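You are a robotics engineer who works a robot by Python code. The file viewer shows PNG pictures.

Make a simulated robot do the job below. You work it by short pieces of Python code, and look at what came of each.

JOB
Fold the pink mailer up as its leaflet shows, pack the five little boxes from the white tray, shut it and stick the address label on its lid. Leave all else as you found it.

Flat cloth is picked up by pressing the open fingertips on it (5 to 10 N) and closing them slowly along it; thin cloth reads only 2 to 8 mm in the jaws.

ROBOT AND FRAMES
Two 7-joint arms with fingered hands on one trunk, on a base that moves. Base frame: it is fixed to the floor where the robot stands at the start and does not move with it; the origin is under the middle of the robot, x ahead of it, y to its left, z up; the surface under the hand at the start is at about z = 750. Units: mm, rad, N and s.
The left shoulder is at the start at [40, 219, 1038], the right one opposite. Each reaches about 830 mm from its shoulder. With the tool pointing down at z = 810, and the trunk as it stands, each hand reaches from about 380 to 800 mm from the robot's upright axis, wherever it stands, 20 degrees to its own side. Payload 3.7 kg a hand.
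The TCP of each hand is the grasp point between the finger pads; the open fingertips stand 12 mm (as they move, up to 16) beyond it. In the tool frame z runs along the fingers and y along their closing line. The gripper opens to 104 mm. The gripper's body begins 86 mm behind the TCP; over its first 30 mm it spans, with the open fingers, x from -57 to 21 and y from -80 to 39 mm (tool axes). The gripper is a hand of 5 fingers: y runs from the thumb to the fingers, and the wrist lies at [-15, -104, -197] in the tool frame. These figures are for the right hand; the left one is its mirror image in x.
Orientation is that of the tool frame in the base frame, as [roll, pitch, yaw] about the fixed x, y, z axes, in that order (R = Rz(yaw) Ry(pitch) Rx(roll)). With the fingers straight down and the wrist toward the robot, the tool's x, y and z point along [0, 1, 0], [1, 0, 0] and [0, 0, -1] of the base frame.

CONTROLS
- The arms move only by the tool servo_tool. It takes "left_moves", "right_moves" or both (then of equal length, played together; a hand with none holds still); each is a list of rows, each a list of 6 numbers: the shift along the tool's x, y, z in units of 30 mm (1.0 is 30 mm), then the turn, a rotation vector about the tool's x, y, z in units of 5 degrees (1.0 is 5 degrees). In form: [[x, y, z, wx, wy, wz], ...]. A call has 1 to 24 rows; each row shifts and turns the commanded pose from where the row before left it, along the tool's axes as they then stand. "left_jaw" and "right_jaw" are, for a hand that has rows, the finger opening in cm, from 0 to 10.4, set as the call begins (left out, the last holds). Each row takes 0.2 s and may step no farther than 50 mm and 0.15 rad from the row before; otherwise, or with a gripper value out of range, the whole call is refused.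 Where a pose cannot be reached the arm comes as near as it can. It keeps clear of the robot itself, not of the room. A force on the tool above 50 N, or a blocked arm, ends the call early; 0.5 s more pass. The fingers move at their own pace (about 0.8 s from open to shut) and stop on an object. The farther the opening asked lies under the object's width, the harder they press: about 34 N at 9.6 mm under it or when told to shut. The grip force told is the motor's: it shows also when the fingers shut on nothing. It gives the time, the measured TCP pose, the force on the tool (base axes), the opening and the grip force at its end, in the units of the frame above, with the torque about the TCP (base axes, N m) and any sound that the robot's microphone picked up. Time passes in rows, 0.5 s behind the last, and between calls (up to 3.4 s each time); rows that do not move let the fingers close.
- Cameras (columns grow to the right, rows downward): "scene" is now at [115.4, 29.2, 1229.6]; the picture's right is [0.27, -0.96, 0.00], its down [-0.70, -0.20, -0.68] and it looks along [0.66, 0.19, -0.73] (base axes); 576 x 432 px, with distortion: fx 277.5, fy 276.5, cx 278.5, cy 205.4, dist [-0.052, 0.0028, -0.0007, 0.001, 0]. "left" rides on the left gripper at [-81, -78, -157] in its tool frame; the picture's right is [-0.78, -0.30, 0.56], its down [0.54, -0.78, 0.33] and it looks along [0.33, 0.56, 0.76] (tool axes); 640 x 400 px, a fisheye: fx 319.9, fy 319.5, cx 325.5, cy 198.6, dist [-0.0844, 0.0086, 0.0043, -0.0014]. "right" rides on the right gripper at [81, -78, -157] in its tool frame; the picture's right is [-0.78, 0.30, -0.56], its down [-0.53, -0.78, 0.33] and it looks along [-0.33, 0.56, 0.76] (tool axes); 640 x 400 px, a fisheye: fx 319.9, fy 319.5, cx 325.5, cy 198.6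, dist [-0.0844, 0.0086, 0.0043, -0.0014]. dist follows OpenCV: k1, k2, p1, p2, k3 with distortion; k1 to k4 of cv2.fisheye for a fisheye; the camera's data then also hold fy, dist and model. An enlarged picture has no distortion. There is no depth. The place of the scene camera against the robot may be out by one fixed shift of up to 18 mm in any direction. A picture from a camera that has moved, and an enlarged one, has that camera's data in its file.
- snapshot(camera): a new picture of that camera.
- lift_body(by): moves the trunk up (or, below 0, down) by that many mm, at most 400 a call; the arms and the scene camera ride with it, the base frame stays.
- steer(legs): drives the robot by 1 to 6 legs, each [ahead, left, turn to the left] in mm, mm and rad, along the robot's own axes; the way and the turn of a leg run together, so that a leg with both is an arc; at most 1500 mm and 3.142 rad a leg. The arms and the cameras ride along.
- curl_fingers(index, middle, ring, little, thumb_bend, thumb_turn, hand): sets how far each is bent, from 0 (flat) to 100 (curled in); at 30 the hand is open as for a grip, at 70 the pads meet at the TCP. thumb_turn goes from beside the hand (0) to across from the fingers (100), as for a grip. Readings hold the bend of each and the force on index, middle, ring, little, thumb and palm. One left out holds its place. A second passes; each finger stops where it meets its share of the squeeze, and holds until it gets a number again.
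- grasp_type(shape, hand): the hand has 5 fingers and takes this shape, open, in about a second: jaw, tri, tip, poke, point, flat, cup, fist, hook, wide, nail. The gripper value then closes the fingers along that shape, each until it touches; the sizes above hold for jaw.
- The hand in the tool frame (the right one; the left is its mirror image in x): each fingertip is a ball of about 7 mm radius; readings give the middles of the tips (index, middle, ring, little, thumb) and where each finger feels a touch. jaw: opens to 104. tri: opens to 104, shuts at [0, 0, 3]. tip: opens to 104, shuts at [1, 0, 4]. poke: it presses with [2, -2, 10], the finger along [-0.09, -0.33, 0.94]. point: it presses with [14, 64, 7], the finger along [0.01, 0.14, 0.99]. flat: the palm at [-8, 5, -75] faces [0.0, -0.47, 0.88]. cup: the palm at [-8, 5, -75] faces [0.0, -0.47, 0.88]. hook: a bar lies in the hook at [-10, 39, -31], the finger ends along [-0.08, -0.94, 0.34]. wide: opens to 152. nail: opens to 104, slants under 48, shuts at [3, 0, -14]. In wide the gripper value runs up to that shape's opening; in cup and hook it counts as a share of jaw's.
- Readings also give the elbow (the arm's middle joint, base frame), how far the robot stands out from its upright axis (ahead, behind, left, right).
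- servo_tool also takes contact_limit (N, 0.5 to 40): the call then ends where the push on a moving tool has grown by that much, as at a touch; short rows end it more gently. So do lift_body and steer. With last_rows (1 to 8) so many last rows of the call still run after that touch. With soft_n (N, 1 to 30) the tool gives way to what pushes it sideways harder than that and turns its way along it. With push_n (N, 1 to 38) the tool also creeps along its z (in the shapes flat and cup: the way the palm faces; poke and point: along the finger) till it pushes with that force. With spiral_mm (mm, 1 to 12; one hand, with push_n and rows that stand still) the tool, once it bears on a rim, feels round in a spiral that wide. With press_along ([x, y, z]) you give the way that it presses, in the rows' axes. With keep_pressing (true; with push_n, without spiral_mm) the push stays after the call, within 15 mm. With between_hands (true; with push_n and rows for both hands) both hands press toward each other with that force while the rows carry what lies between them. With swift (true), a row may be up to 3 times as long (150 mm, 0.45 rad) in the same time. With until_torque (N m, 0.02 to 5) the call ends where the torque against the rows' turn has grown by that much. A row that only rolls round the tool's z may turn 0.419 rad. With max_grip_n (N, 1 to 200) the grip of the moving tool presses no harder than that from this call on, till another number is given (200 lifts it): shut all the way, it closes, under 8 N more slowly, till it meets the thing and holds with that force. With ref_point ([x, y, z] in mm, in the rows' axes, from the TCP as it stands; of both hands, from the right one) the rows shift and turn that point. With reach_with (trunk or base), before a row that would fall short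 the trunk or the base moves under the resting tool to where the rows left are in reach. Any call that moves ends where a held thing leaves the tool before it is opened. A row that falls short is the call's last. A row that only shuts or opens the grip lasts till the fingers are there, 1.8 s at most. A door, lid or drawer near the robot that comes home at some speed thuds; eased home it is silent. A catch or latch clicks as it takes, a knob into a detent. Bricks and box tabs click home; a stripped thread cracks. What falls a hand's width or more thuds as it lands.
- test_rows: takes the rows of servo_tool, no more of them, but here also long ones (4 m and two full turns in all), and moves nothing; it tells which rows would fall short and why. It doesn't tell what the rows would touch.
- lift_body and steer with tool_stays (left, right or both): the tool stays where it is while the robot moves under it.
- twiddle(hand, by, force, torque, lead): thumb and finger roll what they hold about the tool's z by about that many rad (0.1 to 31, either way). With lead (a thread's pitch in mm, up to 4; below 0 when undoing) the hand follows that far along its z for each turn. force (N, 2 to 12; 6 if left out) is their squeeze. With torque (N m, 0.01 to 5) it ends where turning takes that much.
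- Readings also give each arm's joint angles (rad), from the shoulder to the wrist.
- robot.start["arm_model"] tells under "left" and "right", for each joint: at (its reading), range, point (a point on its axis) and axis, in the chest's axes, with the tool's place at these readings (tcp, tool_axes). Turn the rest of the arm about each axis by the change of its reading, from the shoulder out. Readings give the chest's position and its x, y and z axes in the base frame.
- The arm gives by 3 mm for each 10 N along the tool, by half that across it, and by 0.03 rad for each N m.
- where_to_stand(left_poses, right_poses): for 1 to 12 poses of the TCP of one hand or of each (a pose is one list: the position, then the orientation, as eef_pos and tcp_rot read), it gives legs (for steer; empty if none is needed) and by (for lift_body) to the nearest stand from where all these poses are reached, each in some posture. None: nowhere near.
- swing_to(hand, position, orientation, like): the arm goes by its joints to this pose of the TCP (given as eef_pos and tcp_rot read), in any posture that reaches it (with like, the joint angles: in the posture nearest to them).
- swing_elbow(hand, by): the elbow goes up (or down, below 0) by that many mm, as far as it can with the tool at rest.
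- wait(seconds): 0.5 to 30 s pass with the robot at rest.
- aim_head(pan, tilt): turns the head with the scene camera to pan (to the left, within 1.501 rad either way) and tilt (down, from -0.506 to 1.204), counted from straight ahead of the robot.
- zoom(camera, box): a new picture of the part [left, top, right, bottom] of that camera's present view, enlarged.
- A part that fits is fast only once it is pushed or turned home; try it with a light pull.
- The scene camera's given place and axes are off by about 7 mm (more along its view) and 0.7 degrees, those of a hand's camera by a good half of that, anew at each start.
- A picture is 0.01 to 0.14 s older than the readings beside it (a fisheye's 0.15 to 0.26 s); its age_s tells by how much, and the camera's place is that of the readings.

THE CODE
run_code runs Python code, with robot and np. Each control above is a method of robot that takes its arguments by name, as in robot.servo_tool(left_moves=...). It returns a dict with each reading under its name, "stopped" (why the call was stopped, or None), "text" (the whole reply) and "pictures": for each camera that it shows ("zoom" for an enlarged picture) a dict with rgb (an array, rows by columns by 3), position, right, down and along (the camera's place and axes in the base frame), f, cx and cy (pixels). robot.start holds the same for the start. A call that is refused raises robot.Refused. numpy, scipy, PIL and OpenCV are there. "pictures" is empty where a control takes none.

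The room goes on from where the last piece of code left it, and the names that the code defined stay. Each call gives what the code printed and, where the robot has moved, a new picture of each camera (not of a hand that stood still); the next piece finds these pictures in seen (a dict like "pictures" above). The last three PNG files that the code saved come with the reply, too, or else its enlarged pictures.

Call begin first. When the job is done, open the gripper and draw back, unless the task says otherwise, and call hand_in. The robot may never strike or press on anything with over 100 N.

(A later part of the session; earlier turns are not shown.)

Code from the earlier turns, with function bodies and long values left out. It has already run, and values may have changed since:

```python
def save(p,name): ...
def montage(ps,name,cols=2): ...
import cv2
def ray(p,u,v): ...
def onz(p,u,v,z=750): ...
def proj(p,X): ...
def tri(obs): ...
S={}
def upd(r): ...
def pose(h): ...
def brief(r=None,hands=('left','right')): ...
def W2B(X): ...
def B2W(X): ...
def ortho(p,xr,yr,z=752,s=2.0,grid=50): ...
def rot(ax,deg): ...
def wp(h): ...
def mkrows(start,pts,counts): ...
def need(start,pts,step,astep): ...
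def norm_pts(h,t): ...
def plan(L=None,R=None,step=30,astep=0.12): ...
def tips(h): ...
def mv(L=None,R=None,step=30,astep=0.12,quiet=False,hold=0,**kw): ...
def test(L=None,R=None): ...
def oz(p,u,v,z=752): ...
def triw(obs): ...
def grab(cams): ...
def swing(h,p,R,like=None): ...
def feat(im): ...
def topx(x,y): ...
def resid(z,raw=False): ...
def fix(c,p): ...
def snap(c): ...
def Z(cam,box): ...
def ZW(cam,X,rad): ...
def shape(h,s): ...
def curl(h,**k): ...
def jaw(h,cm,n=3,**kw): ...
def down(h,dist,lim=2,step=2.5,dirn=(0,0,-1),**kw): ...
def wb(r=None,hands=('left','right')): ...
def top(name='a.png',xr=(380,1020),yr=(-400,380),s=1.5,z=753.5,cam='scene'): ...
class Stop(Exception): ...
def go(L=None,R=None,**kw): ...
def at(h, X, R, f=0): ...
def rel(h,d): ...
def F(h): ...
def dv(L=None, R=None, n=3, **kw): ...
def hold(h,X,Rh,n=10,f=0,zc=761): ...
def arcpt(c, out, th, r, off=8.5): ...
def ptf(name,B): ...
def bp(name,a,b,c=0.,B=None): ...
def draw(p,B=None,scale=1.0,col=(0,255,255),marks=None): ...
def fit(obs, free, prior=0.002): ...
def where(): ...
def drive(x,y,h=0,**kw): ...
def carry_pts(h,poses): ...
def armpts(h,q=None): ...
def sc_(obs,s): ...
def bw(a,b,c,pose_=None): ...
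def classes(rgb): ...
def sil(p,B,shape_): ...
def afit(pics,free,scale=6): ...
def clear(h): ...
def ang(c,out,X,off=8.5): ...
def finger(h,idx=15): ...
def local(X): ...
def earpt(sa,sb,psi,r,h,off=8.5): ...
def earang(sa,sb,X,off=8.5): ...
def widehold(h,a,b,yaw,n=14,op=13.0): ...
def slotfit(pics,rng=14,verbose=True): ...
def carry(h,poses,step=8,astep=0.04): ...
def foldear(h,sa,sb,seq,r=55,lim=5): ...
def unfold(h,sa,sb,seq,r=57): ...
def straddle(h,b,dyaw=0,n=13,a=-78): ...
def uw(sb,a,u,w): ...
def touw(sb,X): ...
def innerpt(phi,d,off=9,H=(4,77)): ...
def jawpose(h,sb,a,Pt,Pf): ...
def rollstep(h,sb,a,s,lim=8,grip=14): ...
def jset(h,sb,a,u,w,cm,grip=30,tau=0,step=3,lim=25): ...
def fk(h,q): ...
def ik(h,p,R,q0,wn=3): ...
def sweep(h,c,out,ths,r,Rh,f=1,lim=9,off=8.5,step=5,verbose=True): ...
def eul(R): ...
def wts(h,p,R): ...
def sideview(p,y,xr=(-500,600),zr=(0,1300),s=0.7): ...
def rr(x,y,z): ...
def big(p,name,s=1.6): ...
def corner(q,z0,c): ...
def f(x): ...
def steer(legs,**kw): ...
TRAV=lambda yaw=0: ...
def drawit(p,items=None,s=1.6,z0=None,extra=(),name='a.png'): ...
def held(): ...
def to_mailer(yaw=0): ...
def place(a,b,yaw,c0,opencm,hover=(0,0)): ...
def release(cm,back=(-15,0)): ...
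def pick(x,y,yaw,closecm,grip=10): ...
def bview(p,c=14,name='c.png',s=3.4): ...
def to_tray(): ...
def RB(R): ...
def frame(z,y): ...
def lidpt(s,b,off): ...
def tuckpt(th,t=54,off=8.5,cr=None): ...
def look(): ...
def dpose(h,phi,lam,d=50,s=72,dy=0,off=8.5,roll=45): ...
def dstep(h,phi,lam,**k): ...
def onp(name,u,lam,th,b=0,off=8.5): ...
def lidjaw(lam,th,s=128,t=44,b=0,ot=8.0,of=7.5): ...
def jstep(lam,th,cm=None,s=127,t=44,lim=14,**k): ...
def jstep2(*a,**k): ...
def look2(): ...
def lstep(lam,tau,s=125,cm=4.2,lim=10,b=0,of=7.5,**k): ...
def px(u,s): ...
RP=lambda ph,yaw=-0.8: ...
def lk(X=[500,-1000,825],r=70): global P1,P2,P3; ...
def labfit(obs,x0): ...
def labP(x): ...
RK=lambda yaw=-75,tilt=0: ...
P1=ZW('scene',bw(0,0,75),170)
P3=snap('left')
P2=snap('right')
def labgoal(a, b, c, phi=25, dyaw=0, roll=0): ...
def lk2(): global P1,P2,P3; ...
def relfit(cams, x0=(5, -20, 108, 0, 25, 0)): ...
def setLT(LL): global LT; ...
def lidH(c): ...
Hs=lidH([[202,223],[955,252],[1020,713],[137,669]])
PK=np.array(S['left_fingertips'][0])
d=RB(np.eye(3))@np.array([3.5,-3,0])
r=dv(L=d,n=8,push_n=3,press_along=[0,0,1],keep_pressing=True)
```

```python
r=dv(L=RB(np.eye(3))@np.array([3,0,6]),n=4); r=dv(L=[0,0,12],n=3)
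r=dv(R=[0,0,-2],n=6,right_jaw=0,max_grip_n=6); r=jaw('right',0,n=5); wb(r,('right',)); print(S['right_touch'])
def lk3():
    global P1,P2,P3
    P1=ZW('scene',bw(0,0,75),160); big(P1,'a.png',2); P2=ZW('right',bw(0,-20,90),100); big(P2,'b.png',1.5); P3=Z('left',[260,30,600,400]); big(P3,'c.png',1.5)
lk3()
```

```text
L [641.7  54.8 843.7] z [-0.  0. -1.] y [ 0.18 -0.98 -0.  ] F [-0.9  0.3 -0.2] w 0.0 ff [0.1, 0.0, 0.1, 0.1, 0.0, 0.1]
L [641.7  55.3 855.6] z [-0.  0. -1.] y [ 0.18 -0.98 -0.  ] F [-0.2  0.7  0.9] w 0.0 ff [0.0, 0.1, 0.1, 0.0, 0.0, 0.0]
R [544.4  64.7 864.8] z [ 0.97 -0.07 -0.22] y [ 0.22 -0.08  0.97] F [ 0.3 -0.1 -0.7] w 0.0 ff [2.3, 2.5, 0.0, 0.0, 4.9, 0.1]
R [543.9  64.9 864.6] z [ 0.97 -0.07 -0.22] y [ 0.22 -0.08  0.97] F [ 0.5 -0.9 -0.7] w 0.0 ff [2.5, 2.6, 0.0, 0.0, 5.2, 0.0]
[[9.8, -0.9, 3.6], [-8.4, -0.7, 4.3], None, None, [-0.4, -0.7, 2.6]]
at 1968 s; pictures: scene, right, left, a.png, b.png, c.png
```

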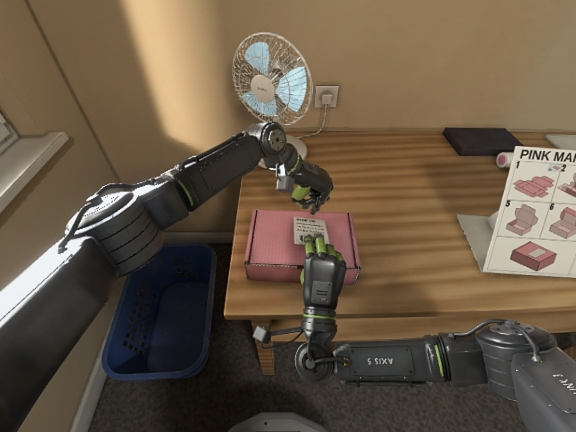

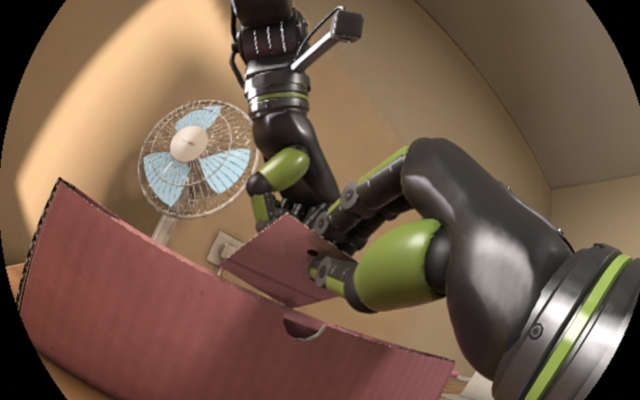

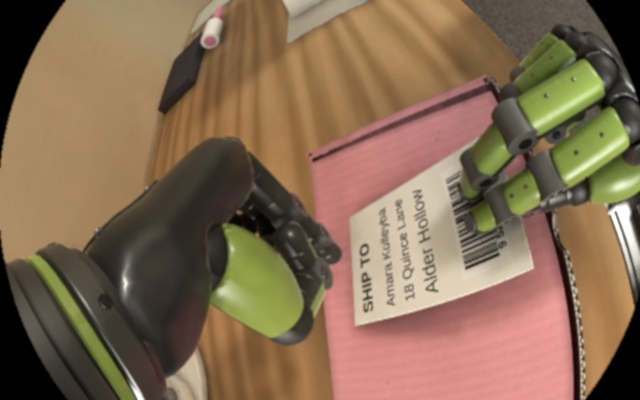

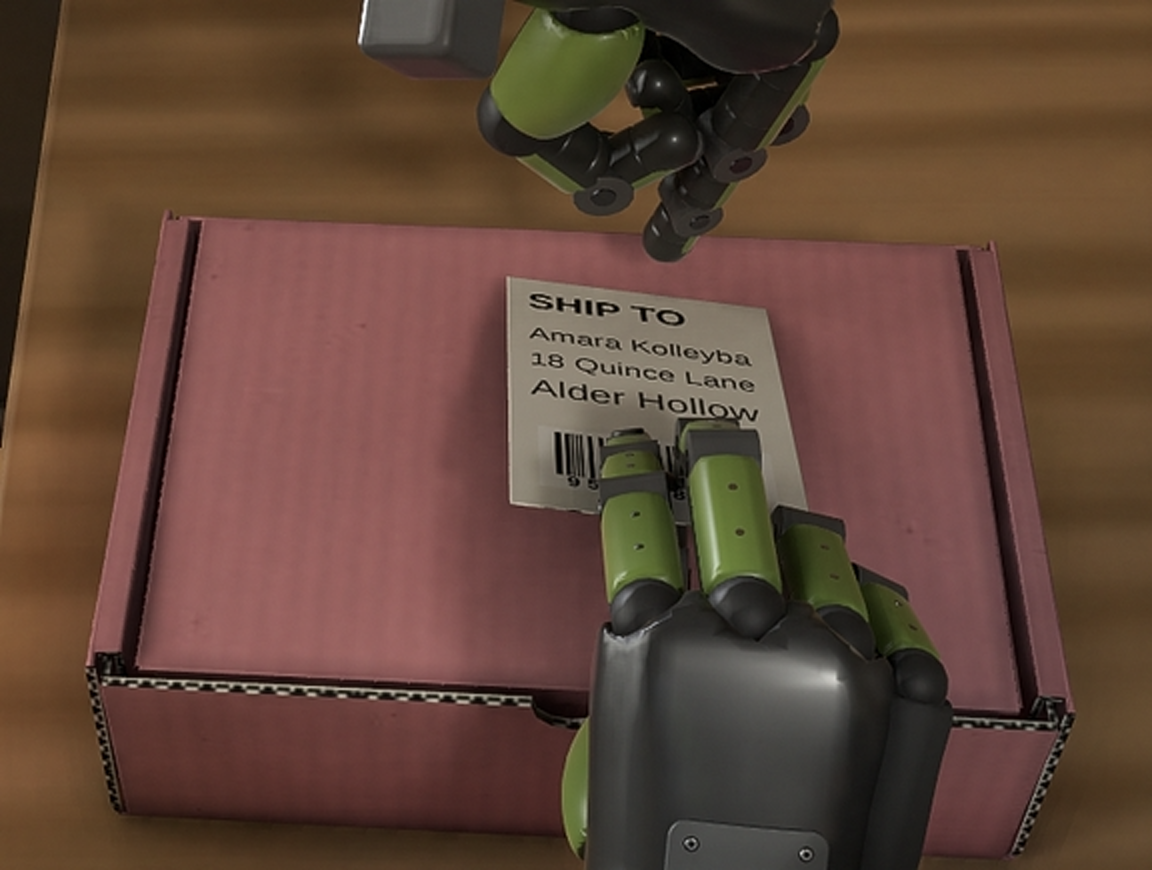

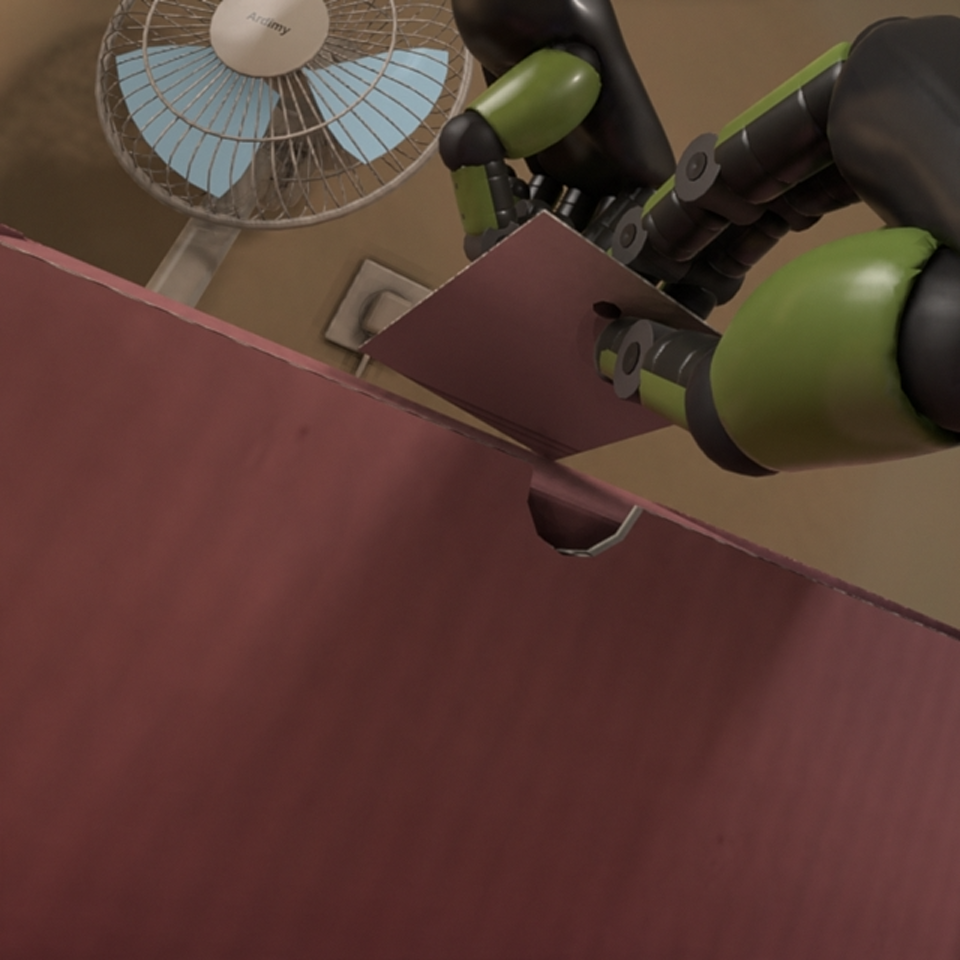

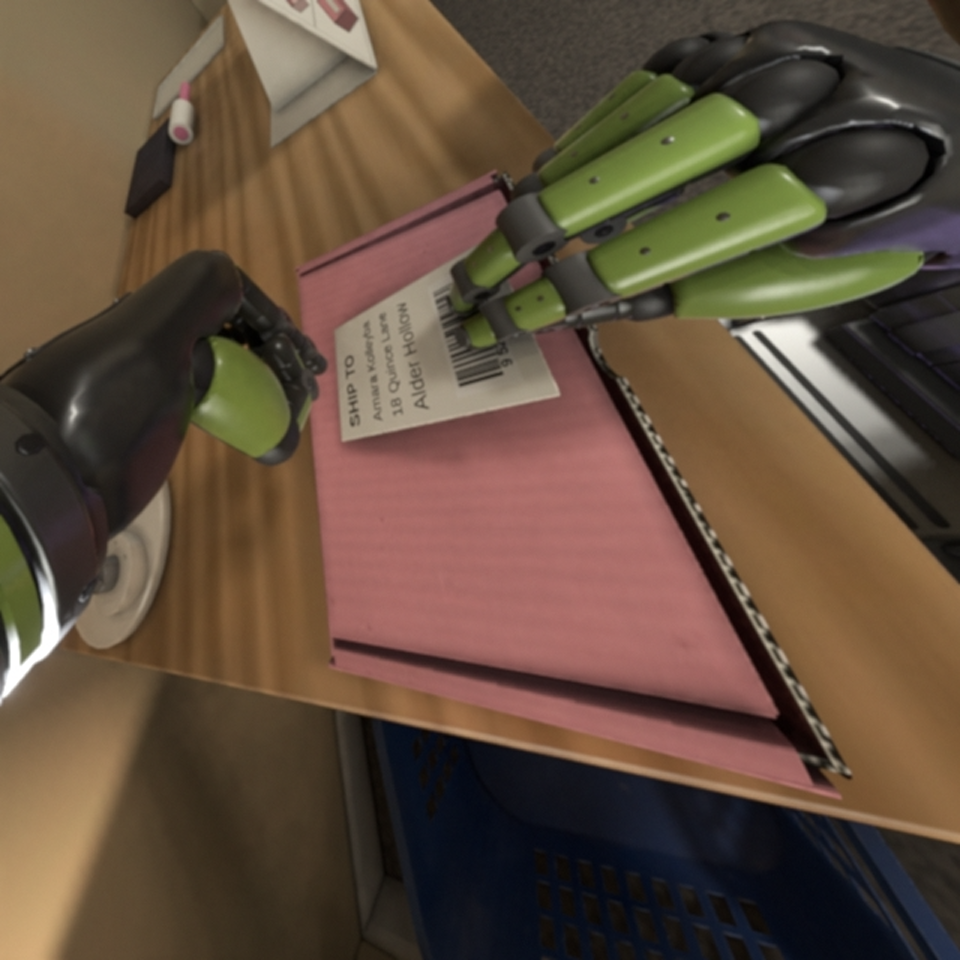

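```python
LL=relfit([(P1,2,{'BL':(202,222),'BR':(955,250),'FL':(137,667),'FR':(1020,711),'nL':(533,701)},{0:(510,503),3:(506,277),2:(766,309)}),
 (P2,1.5,{'nL':(531,463),'nR':(640,506)},{0:(544,210),3:(359,348),2:(554,461)}),
 (P3,1.5,{'BR':(301,277),'BL':(334,638),'FL':(778,716),'FR':(501,190),'nL':(622,379),'nR':(592,332)},{0:(560,396),3:(342,442),2:(335,328)})])
setLT(LL)
dv(R=[0,0,3],n=3,contact_limit=3)
go(R=labgoal(59,-20,77,phi=20),step=2,astep=0.02,contact_limit=2,hold=2)
go(R=labgoal(59.5,-20,73,phi=19),step=1.5,astep=0.01,contact_limit=2,hold=2)
wb(None,('right',)); lk3()
```

```text
label local [ -0.1 -18.4  96.6   6.1  19.4   0.7] rms 0.59
[[-54.1  18.9 119.8]
 [-56.  -57.1 112.1]
 [ 54.  -55.8  73.5]
 [ 55.8  20.2  81.1]]
[[-1.9  0.2 -1.4  0.3 -0.   0.8]
 [-0.4  0.2 -0.2  0.2 -0.5  0.2]
 [ 2.1  0.4 -2.8  0.3 -0.5  0.4]]
R [542.9  65.3 867.5] z [ 0.97 -0.07 -0.22] y [ 0.22 -0.08  0.97] F [-0.4 -0.1  0.6] w 0.0 ff [2.4, 2.7, 0.0, 0.1, 5.1, 0.0]
R [547.9  62.2 858.9] z [ 0.97 -0.08 -0.22] y [0.22 0.02 0.97] F [-0.2  0.3 -0.9] w 0.0 ff [2.5, 2.6, 0.0, 0.0, 5.0, 0.1]
at 1972 s; pictures: scene, right, a.png, b.png, c.png
```

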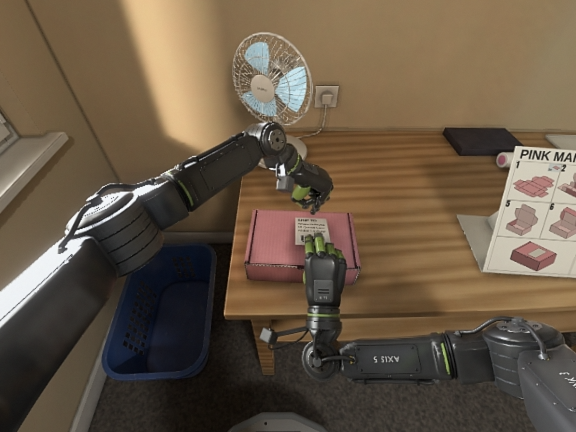

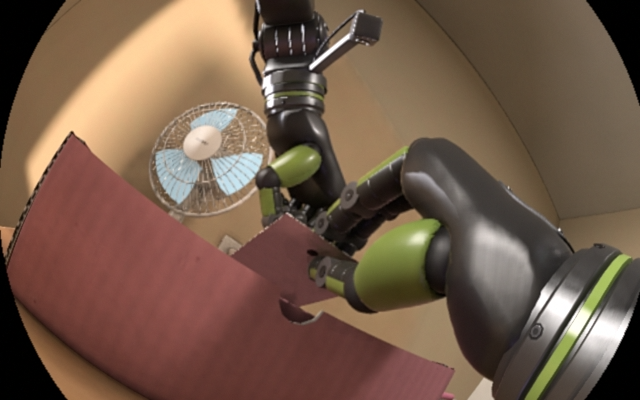

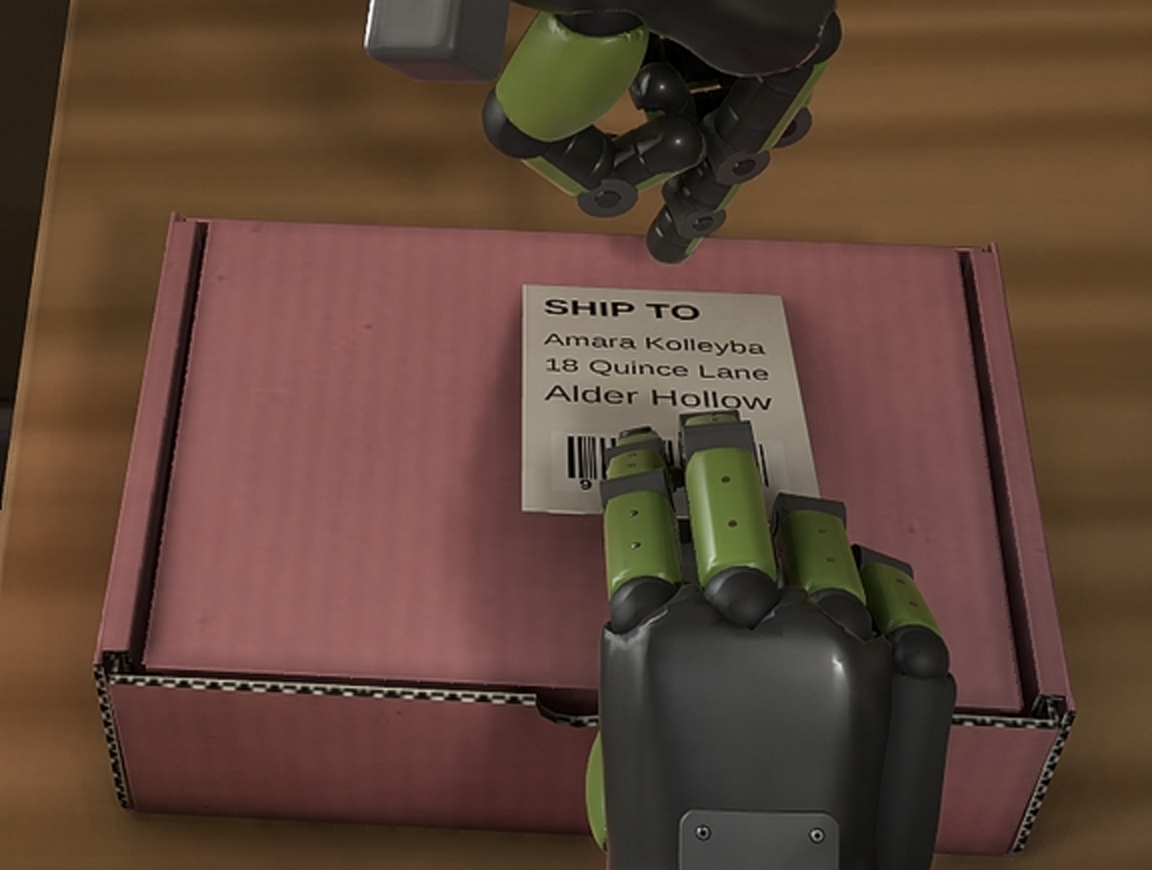

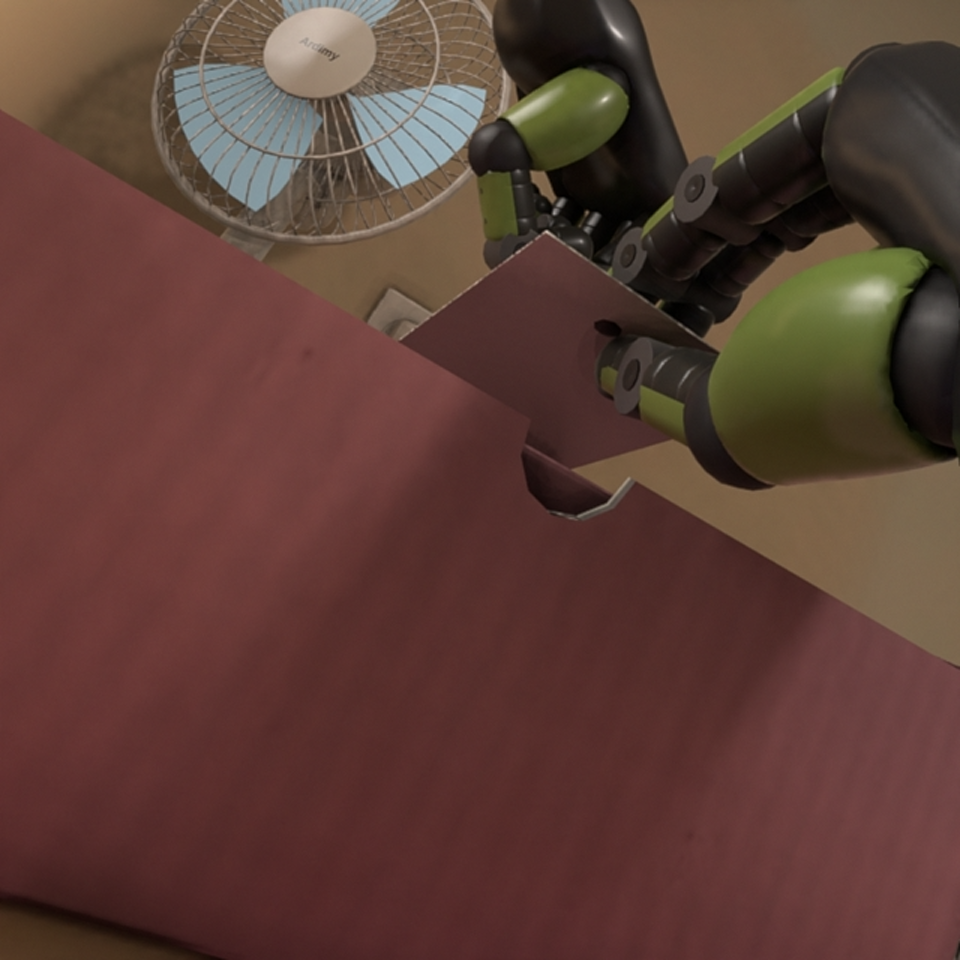

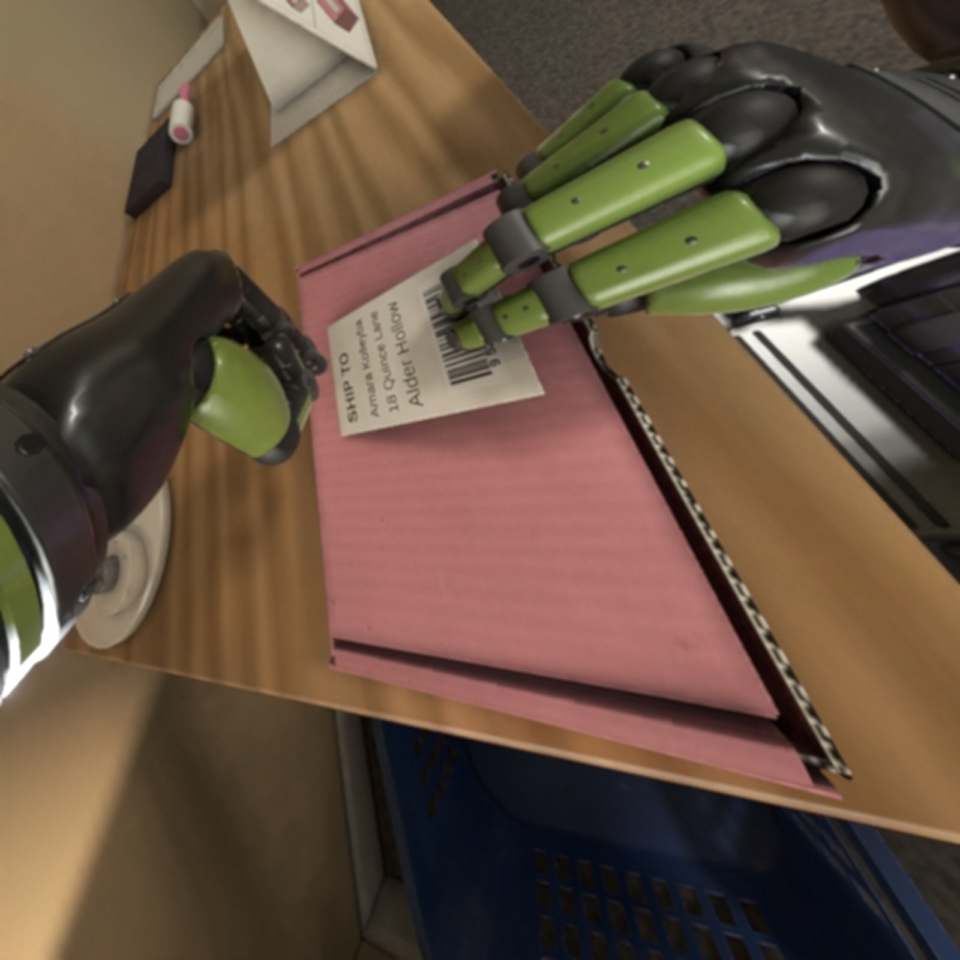

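```python
PK=np.array(S['left_fingertips'][0])
go(L=at('left',bw(41,-21,99),RK(-75),PK),step=4,contact_limit=2)
r=down('left',14,lim=1.0,step=0.8); print(np.round(local(tips('left')[0]),1))
r=upd(robot.servo_tool(left_moves=[[0]*6]*8,push_n=1.6,press_along=[0,0,1],keep_pressing=True)); wb(r,('left',)); print(np.round(local(tips('left')[0]),1),r.get('heard'))
r=dv(R=[0,0,4],n=5,right_jaw=1.0); r=jaw('right',1.0,n=2); wb(r); print(np.round(local(tips('right')),1),r.get('heard'))
lk3()
```

```text
STOP: stopped in row 17 (left hand): the force on the tool changed by as much as was asked; the commanded pose now l
L [628.5  61.  845.4] z [ 0.01  0.   -1.  ] y [ 0.17 -0.99 -0.  ] F [-0.4 -0.5  0.9] w 0.0 ff [0.1, 0.0, 0.0, 0.0, 0.0, 0.0]
[ 42.2 -17.9  89.8]
L [629.5  59.5 845.6] z [ 0.01  0.   -1.  ] y [ 0.17 -0.99 -0.  ] F [0.7 0.5 2.2] w 0.0 ff [2.4, 0.1, 0.1, 0.0, 0.0, 0.1]
[ 44.2 -21.5  89.9] None
R [548.   62.8 862.1] z [ 0.97 -0.08 -0.22] y [0.22 0.02 0.97] F [-0.6  0.5  0.2] w 9.4 ff [0.0, 0.0, 0.0, 0.0, 0.2, 0.0]
L [627.3  59.  843.6] z [ 0.01  0.   -1.  ] y [ 0.17 -0.99 -0.  ] F [0.4 0.5 1.9] w 0.0 ff [2.5, 0.0, 0.0, 0.0, 0.0, 0.0]
R [546.1  64.  863.3] z [ 0.97 -0.08 -0.22] y [0.22 0.02 0.97] F [ 0.2 -0.2 -0.3] w 9.4 ff [0.1, 0.1, 0.0, 0.1, 0.3, 0.0]
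[[-31.6 -13.8 121.1]
 [-32.1 -31.4 121.6]
 [-92.2 -48.9 117.8]
 [-99.7 -59.9 118.2]
 [-38.6 -22.9  95.1]] None
at 1981 s; pictures: scene, right, left, a.png, b.png, c.png
```

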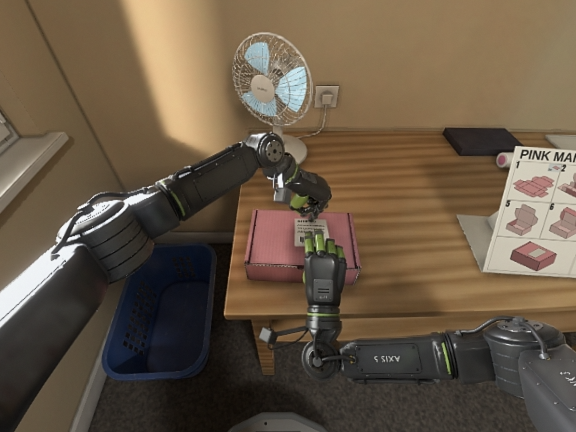

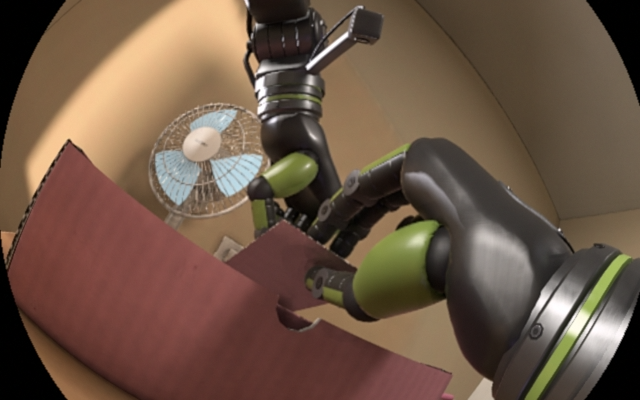

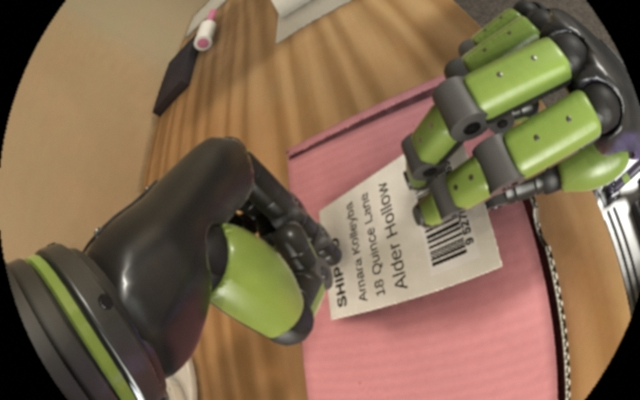

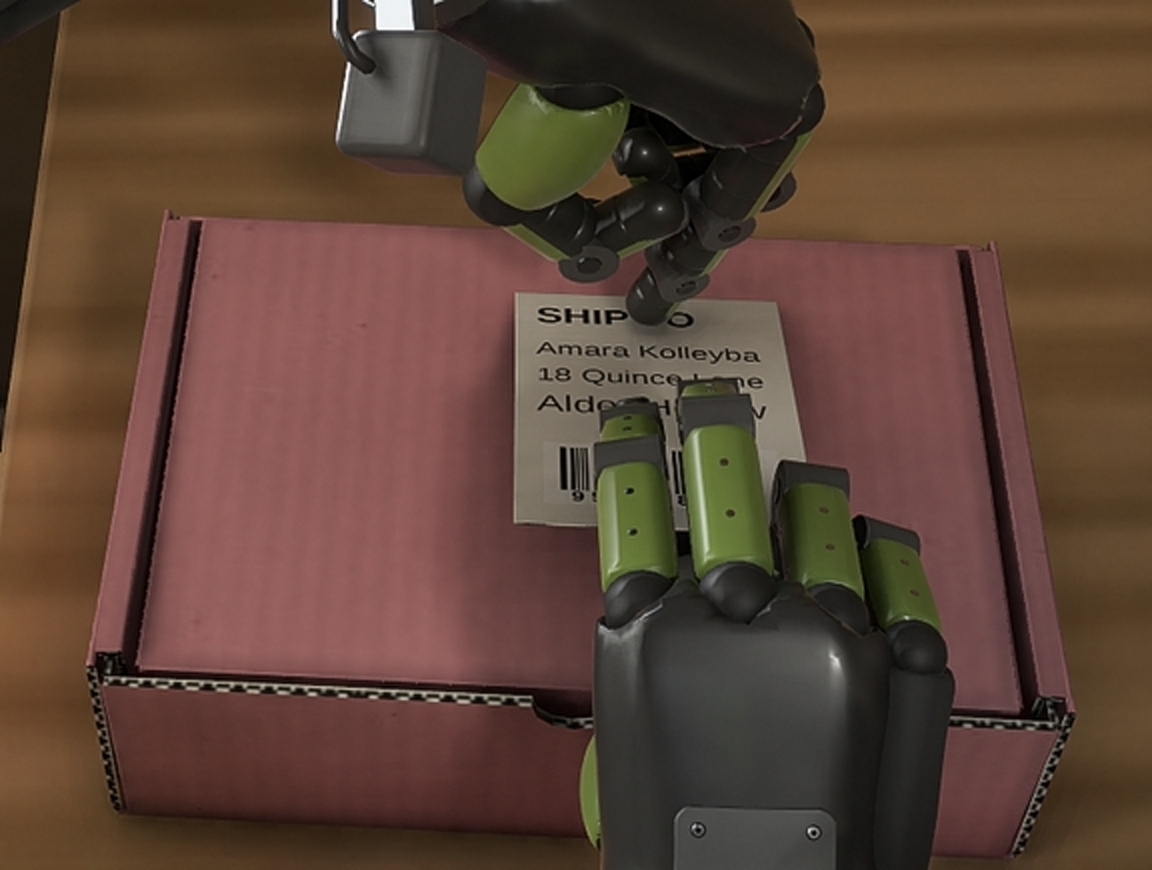

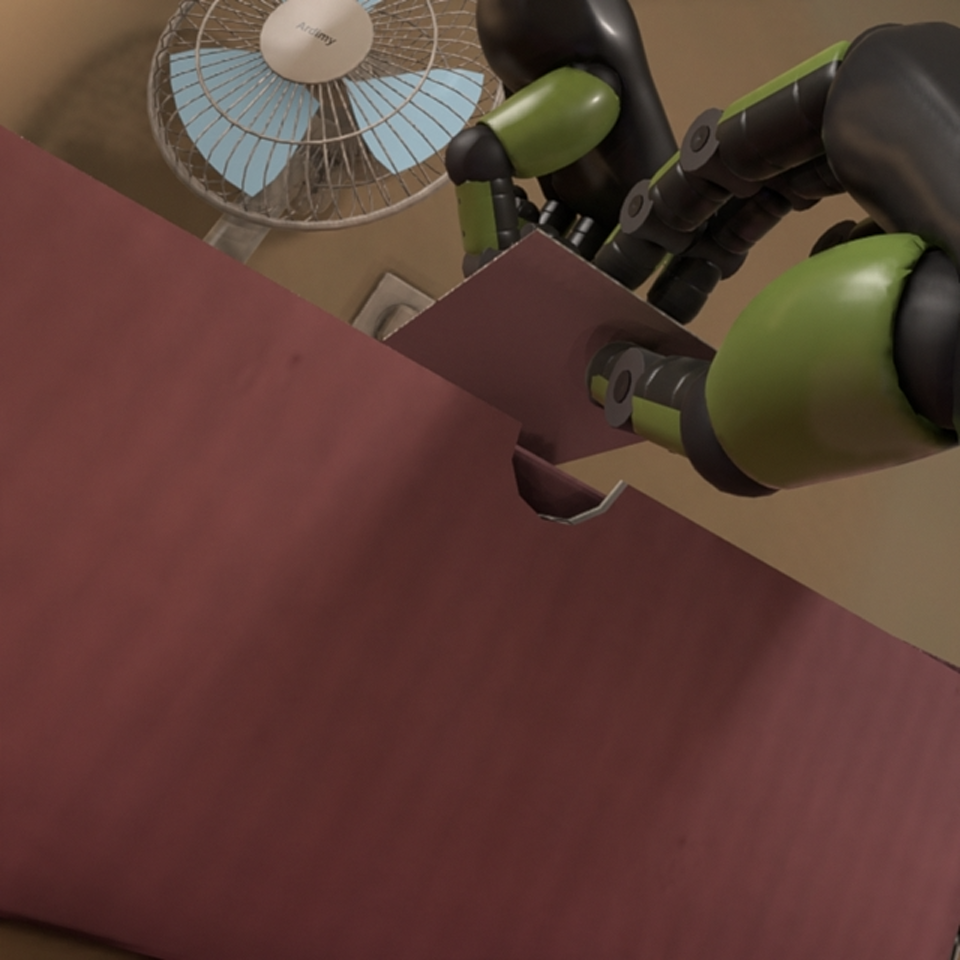

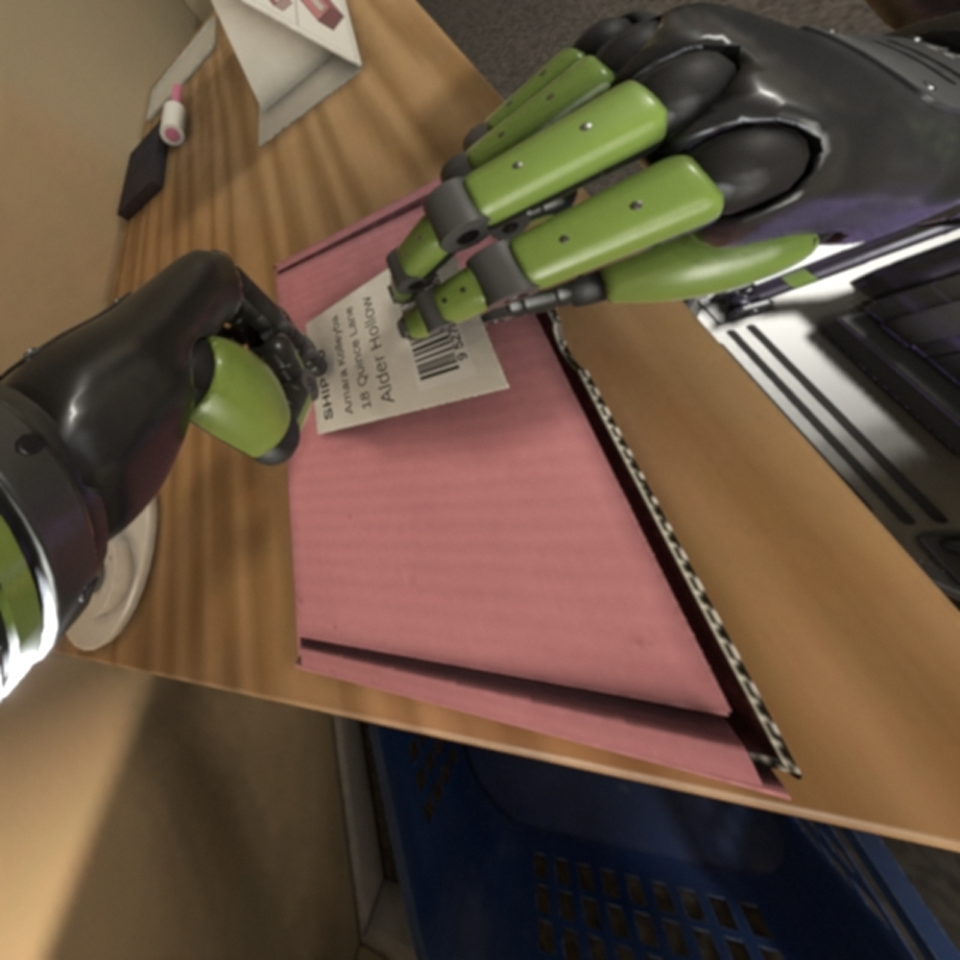

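```python
Rb=RB(np.eye(3))
r=dv(R=Rb@[-10,0,-1],n=8); print(np.round(local(tips('right')[4]),1),S['left_finger forces'],r.get('heard'))
p=ZW('scene',bw(0,0,75),160); big(p,'d.png',2); A=p['rgb']
r=dv(R=Rb@[-8,0,-4],n=8); print(np.round(local(tips('right')[4]),1),S['left_finger forces'],r.get('heard'))
lk3()
```

```text
R [537.6  63.  862.4] z [ 0.97 -0.08 -0.22] y [0.22 0.02 0.97] F [0.2 0.9 0.8] w 9.8 ff [0.0, 0.0, 0.0, 0.1, 0.0, 0.0]
[-46.5 -25.2  96.6] [0.9, 0.1, 0.1, 0.0, 0.0, 0.0] None
R [528.7  63.6 859.5] z [ 0.97 -0.08 -0.22] y [0.22 0.02 0.97] F [-0.4 -0.7  0.2] w 9.8 ff [0.0, 0.0, 0.1, 0.0, 0.2, 0.1]
[-55.4 -25.4  93.7] [1.0, 0.0, 0.1, 0.1, 0.0, 0.1] None
at 1985 s; pictures: scene, right, a.png, b.png, c.png
```

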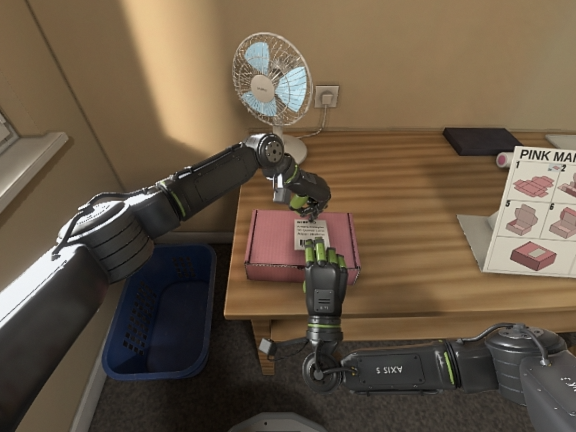

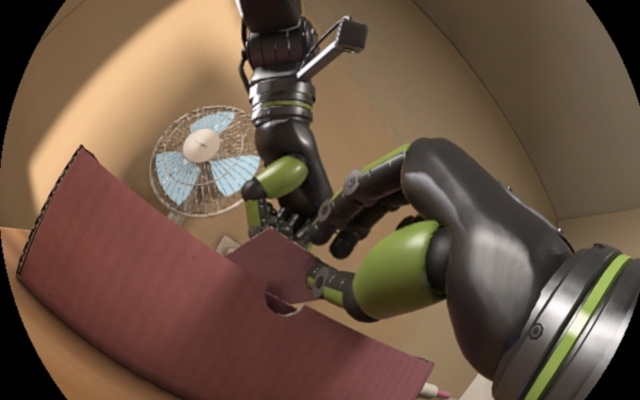

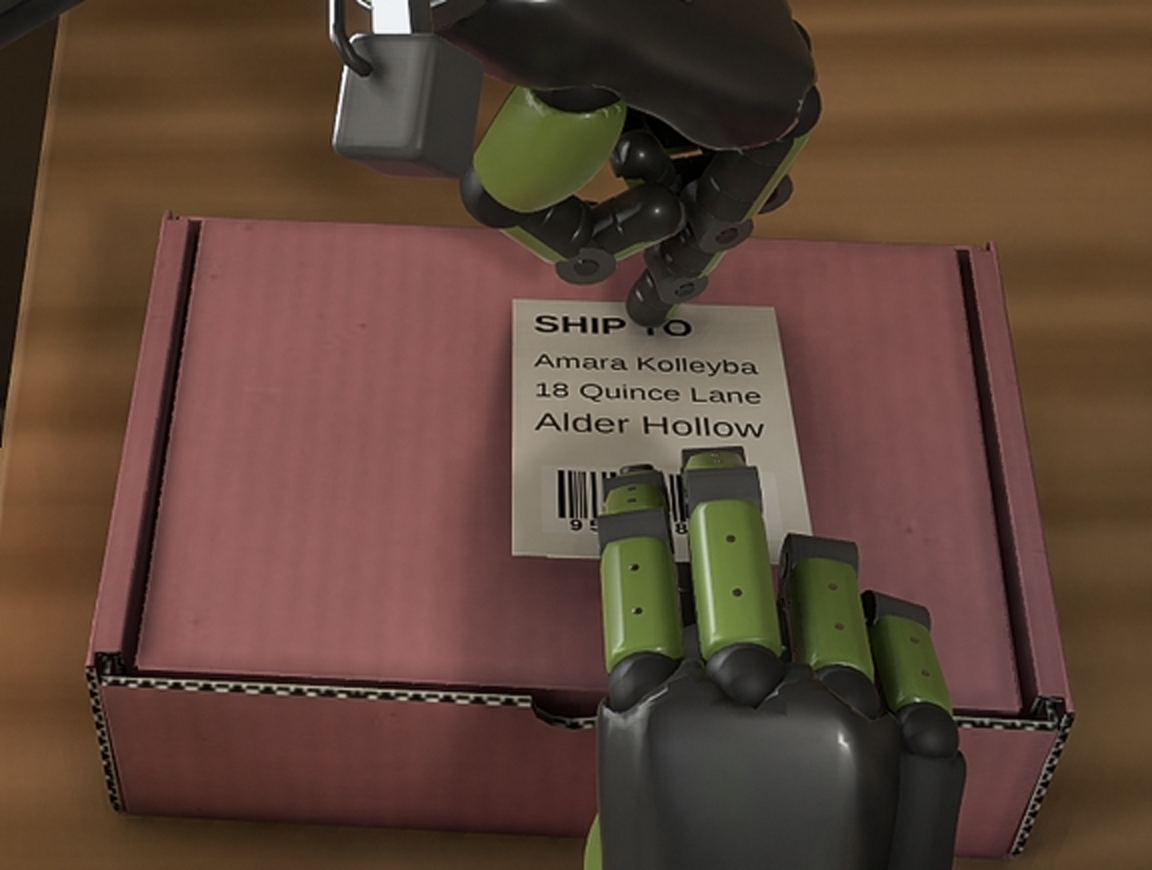

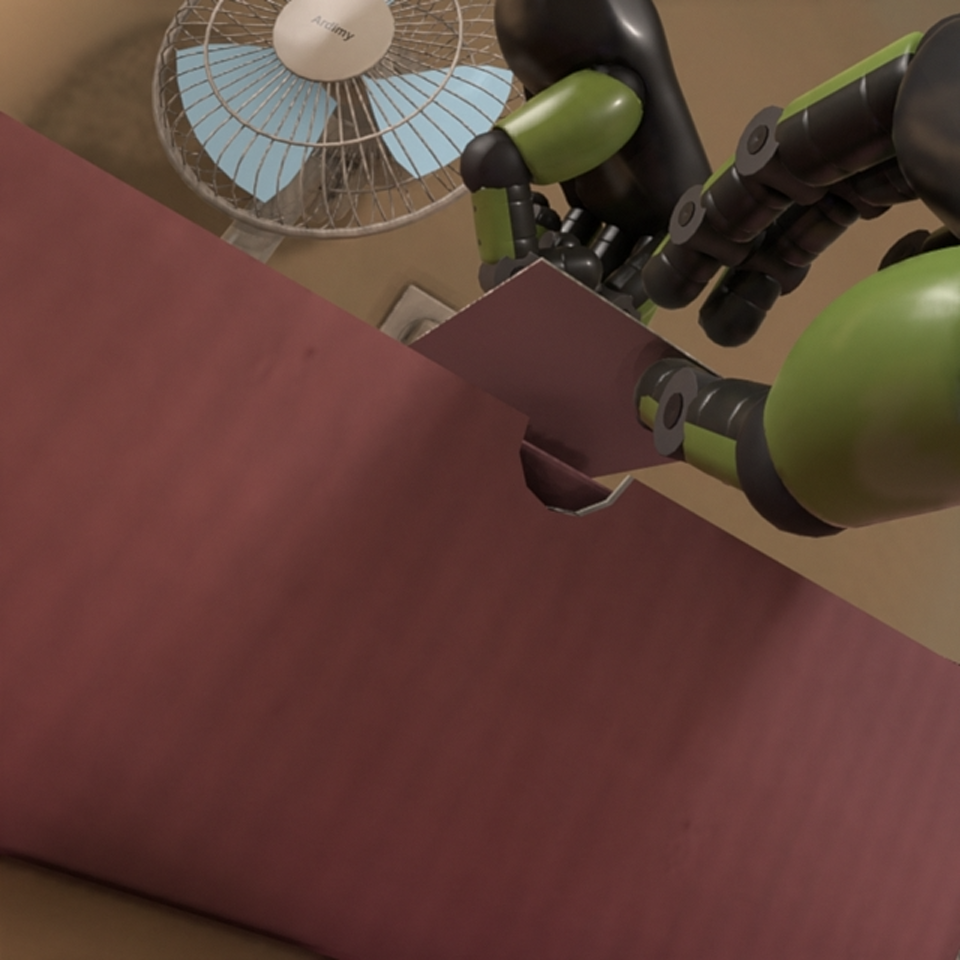

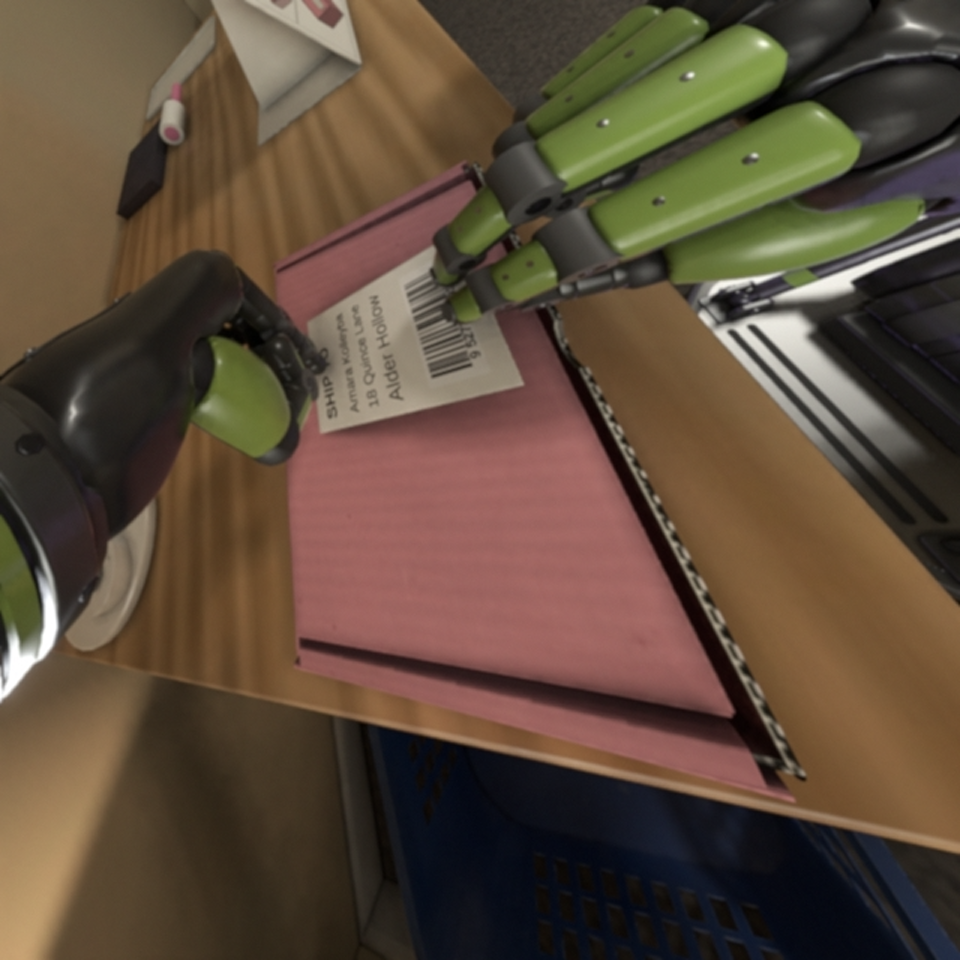

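```python
r=dv(R=Rb@[-6,0,-4],n=6); print(np.round(local(tips('right')[4]),1),S['left_finger forces'],r.get('heard'))
r=dv(R=Rb@[-12,0,0],n=6); print(np.round(local(tips('right')[4]),1),S['left_finger forces'],r.get('heard'))
r=dv(R=Rb@[-25,0,10],n=5); wb(r,('left',)); print(np.round(local(tips('left')[0]),1))
lk3()
```

```text
R [522.8  65.  853.6] z [ 0.97 -0.08 -0.22] y [0.22 0.02 0.97] F [-0.   0.4  0.5] w 9.8 ff [0.0, 0.1, 0.0, 0.0, 0.1, 0.1]
[-61.4 -24.5  87.8] [1.3, 0.1, 0.0, 0.0, 0.0, 0.0] None
R [510.5  63.8 854.8] z [ 0.97 -0.08 -0.22] y [0.22 0.02 0.97] F [ 0.9  0.5 -0.8] w 9.8 ff [0.1, 0.0, 0.0, 0.1, 0.1, 0.1]
[-73.6 -26.8  89. ] [0.1, 0.0, 0.1, 0.0, 0.0, 0.1] None
R [486.6  66.5 864.2] z [ 0.97 -0.07 -0.22] y [0.22 0.02 0.97] F [0.5 0.3 0.1] w 9.8 ff [0.0, 0.1, 0.1, 0.0, 0.1, 0.0]
L [626.6  59.1 837.3] z [ 0.01  0.   -1.  ] y [ 0.17 -0.99 -0.  ] F [-0.3 -0.6  1.1] w 0.0 ff [1.2, 0.0, 0.0, 0.0, 0.0, 0.0]
[ 40.5 -21.2  82.2]
at 1990 s; pictures: scene, right, left, a.png, b.png, c.png
```

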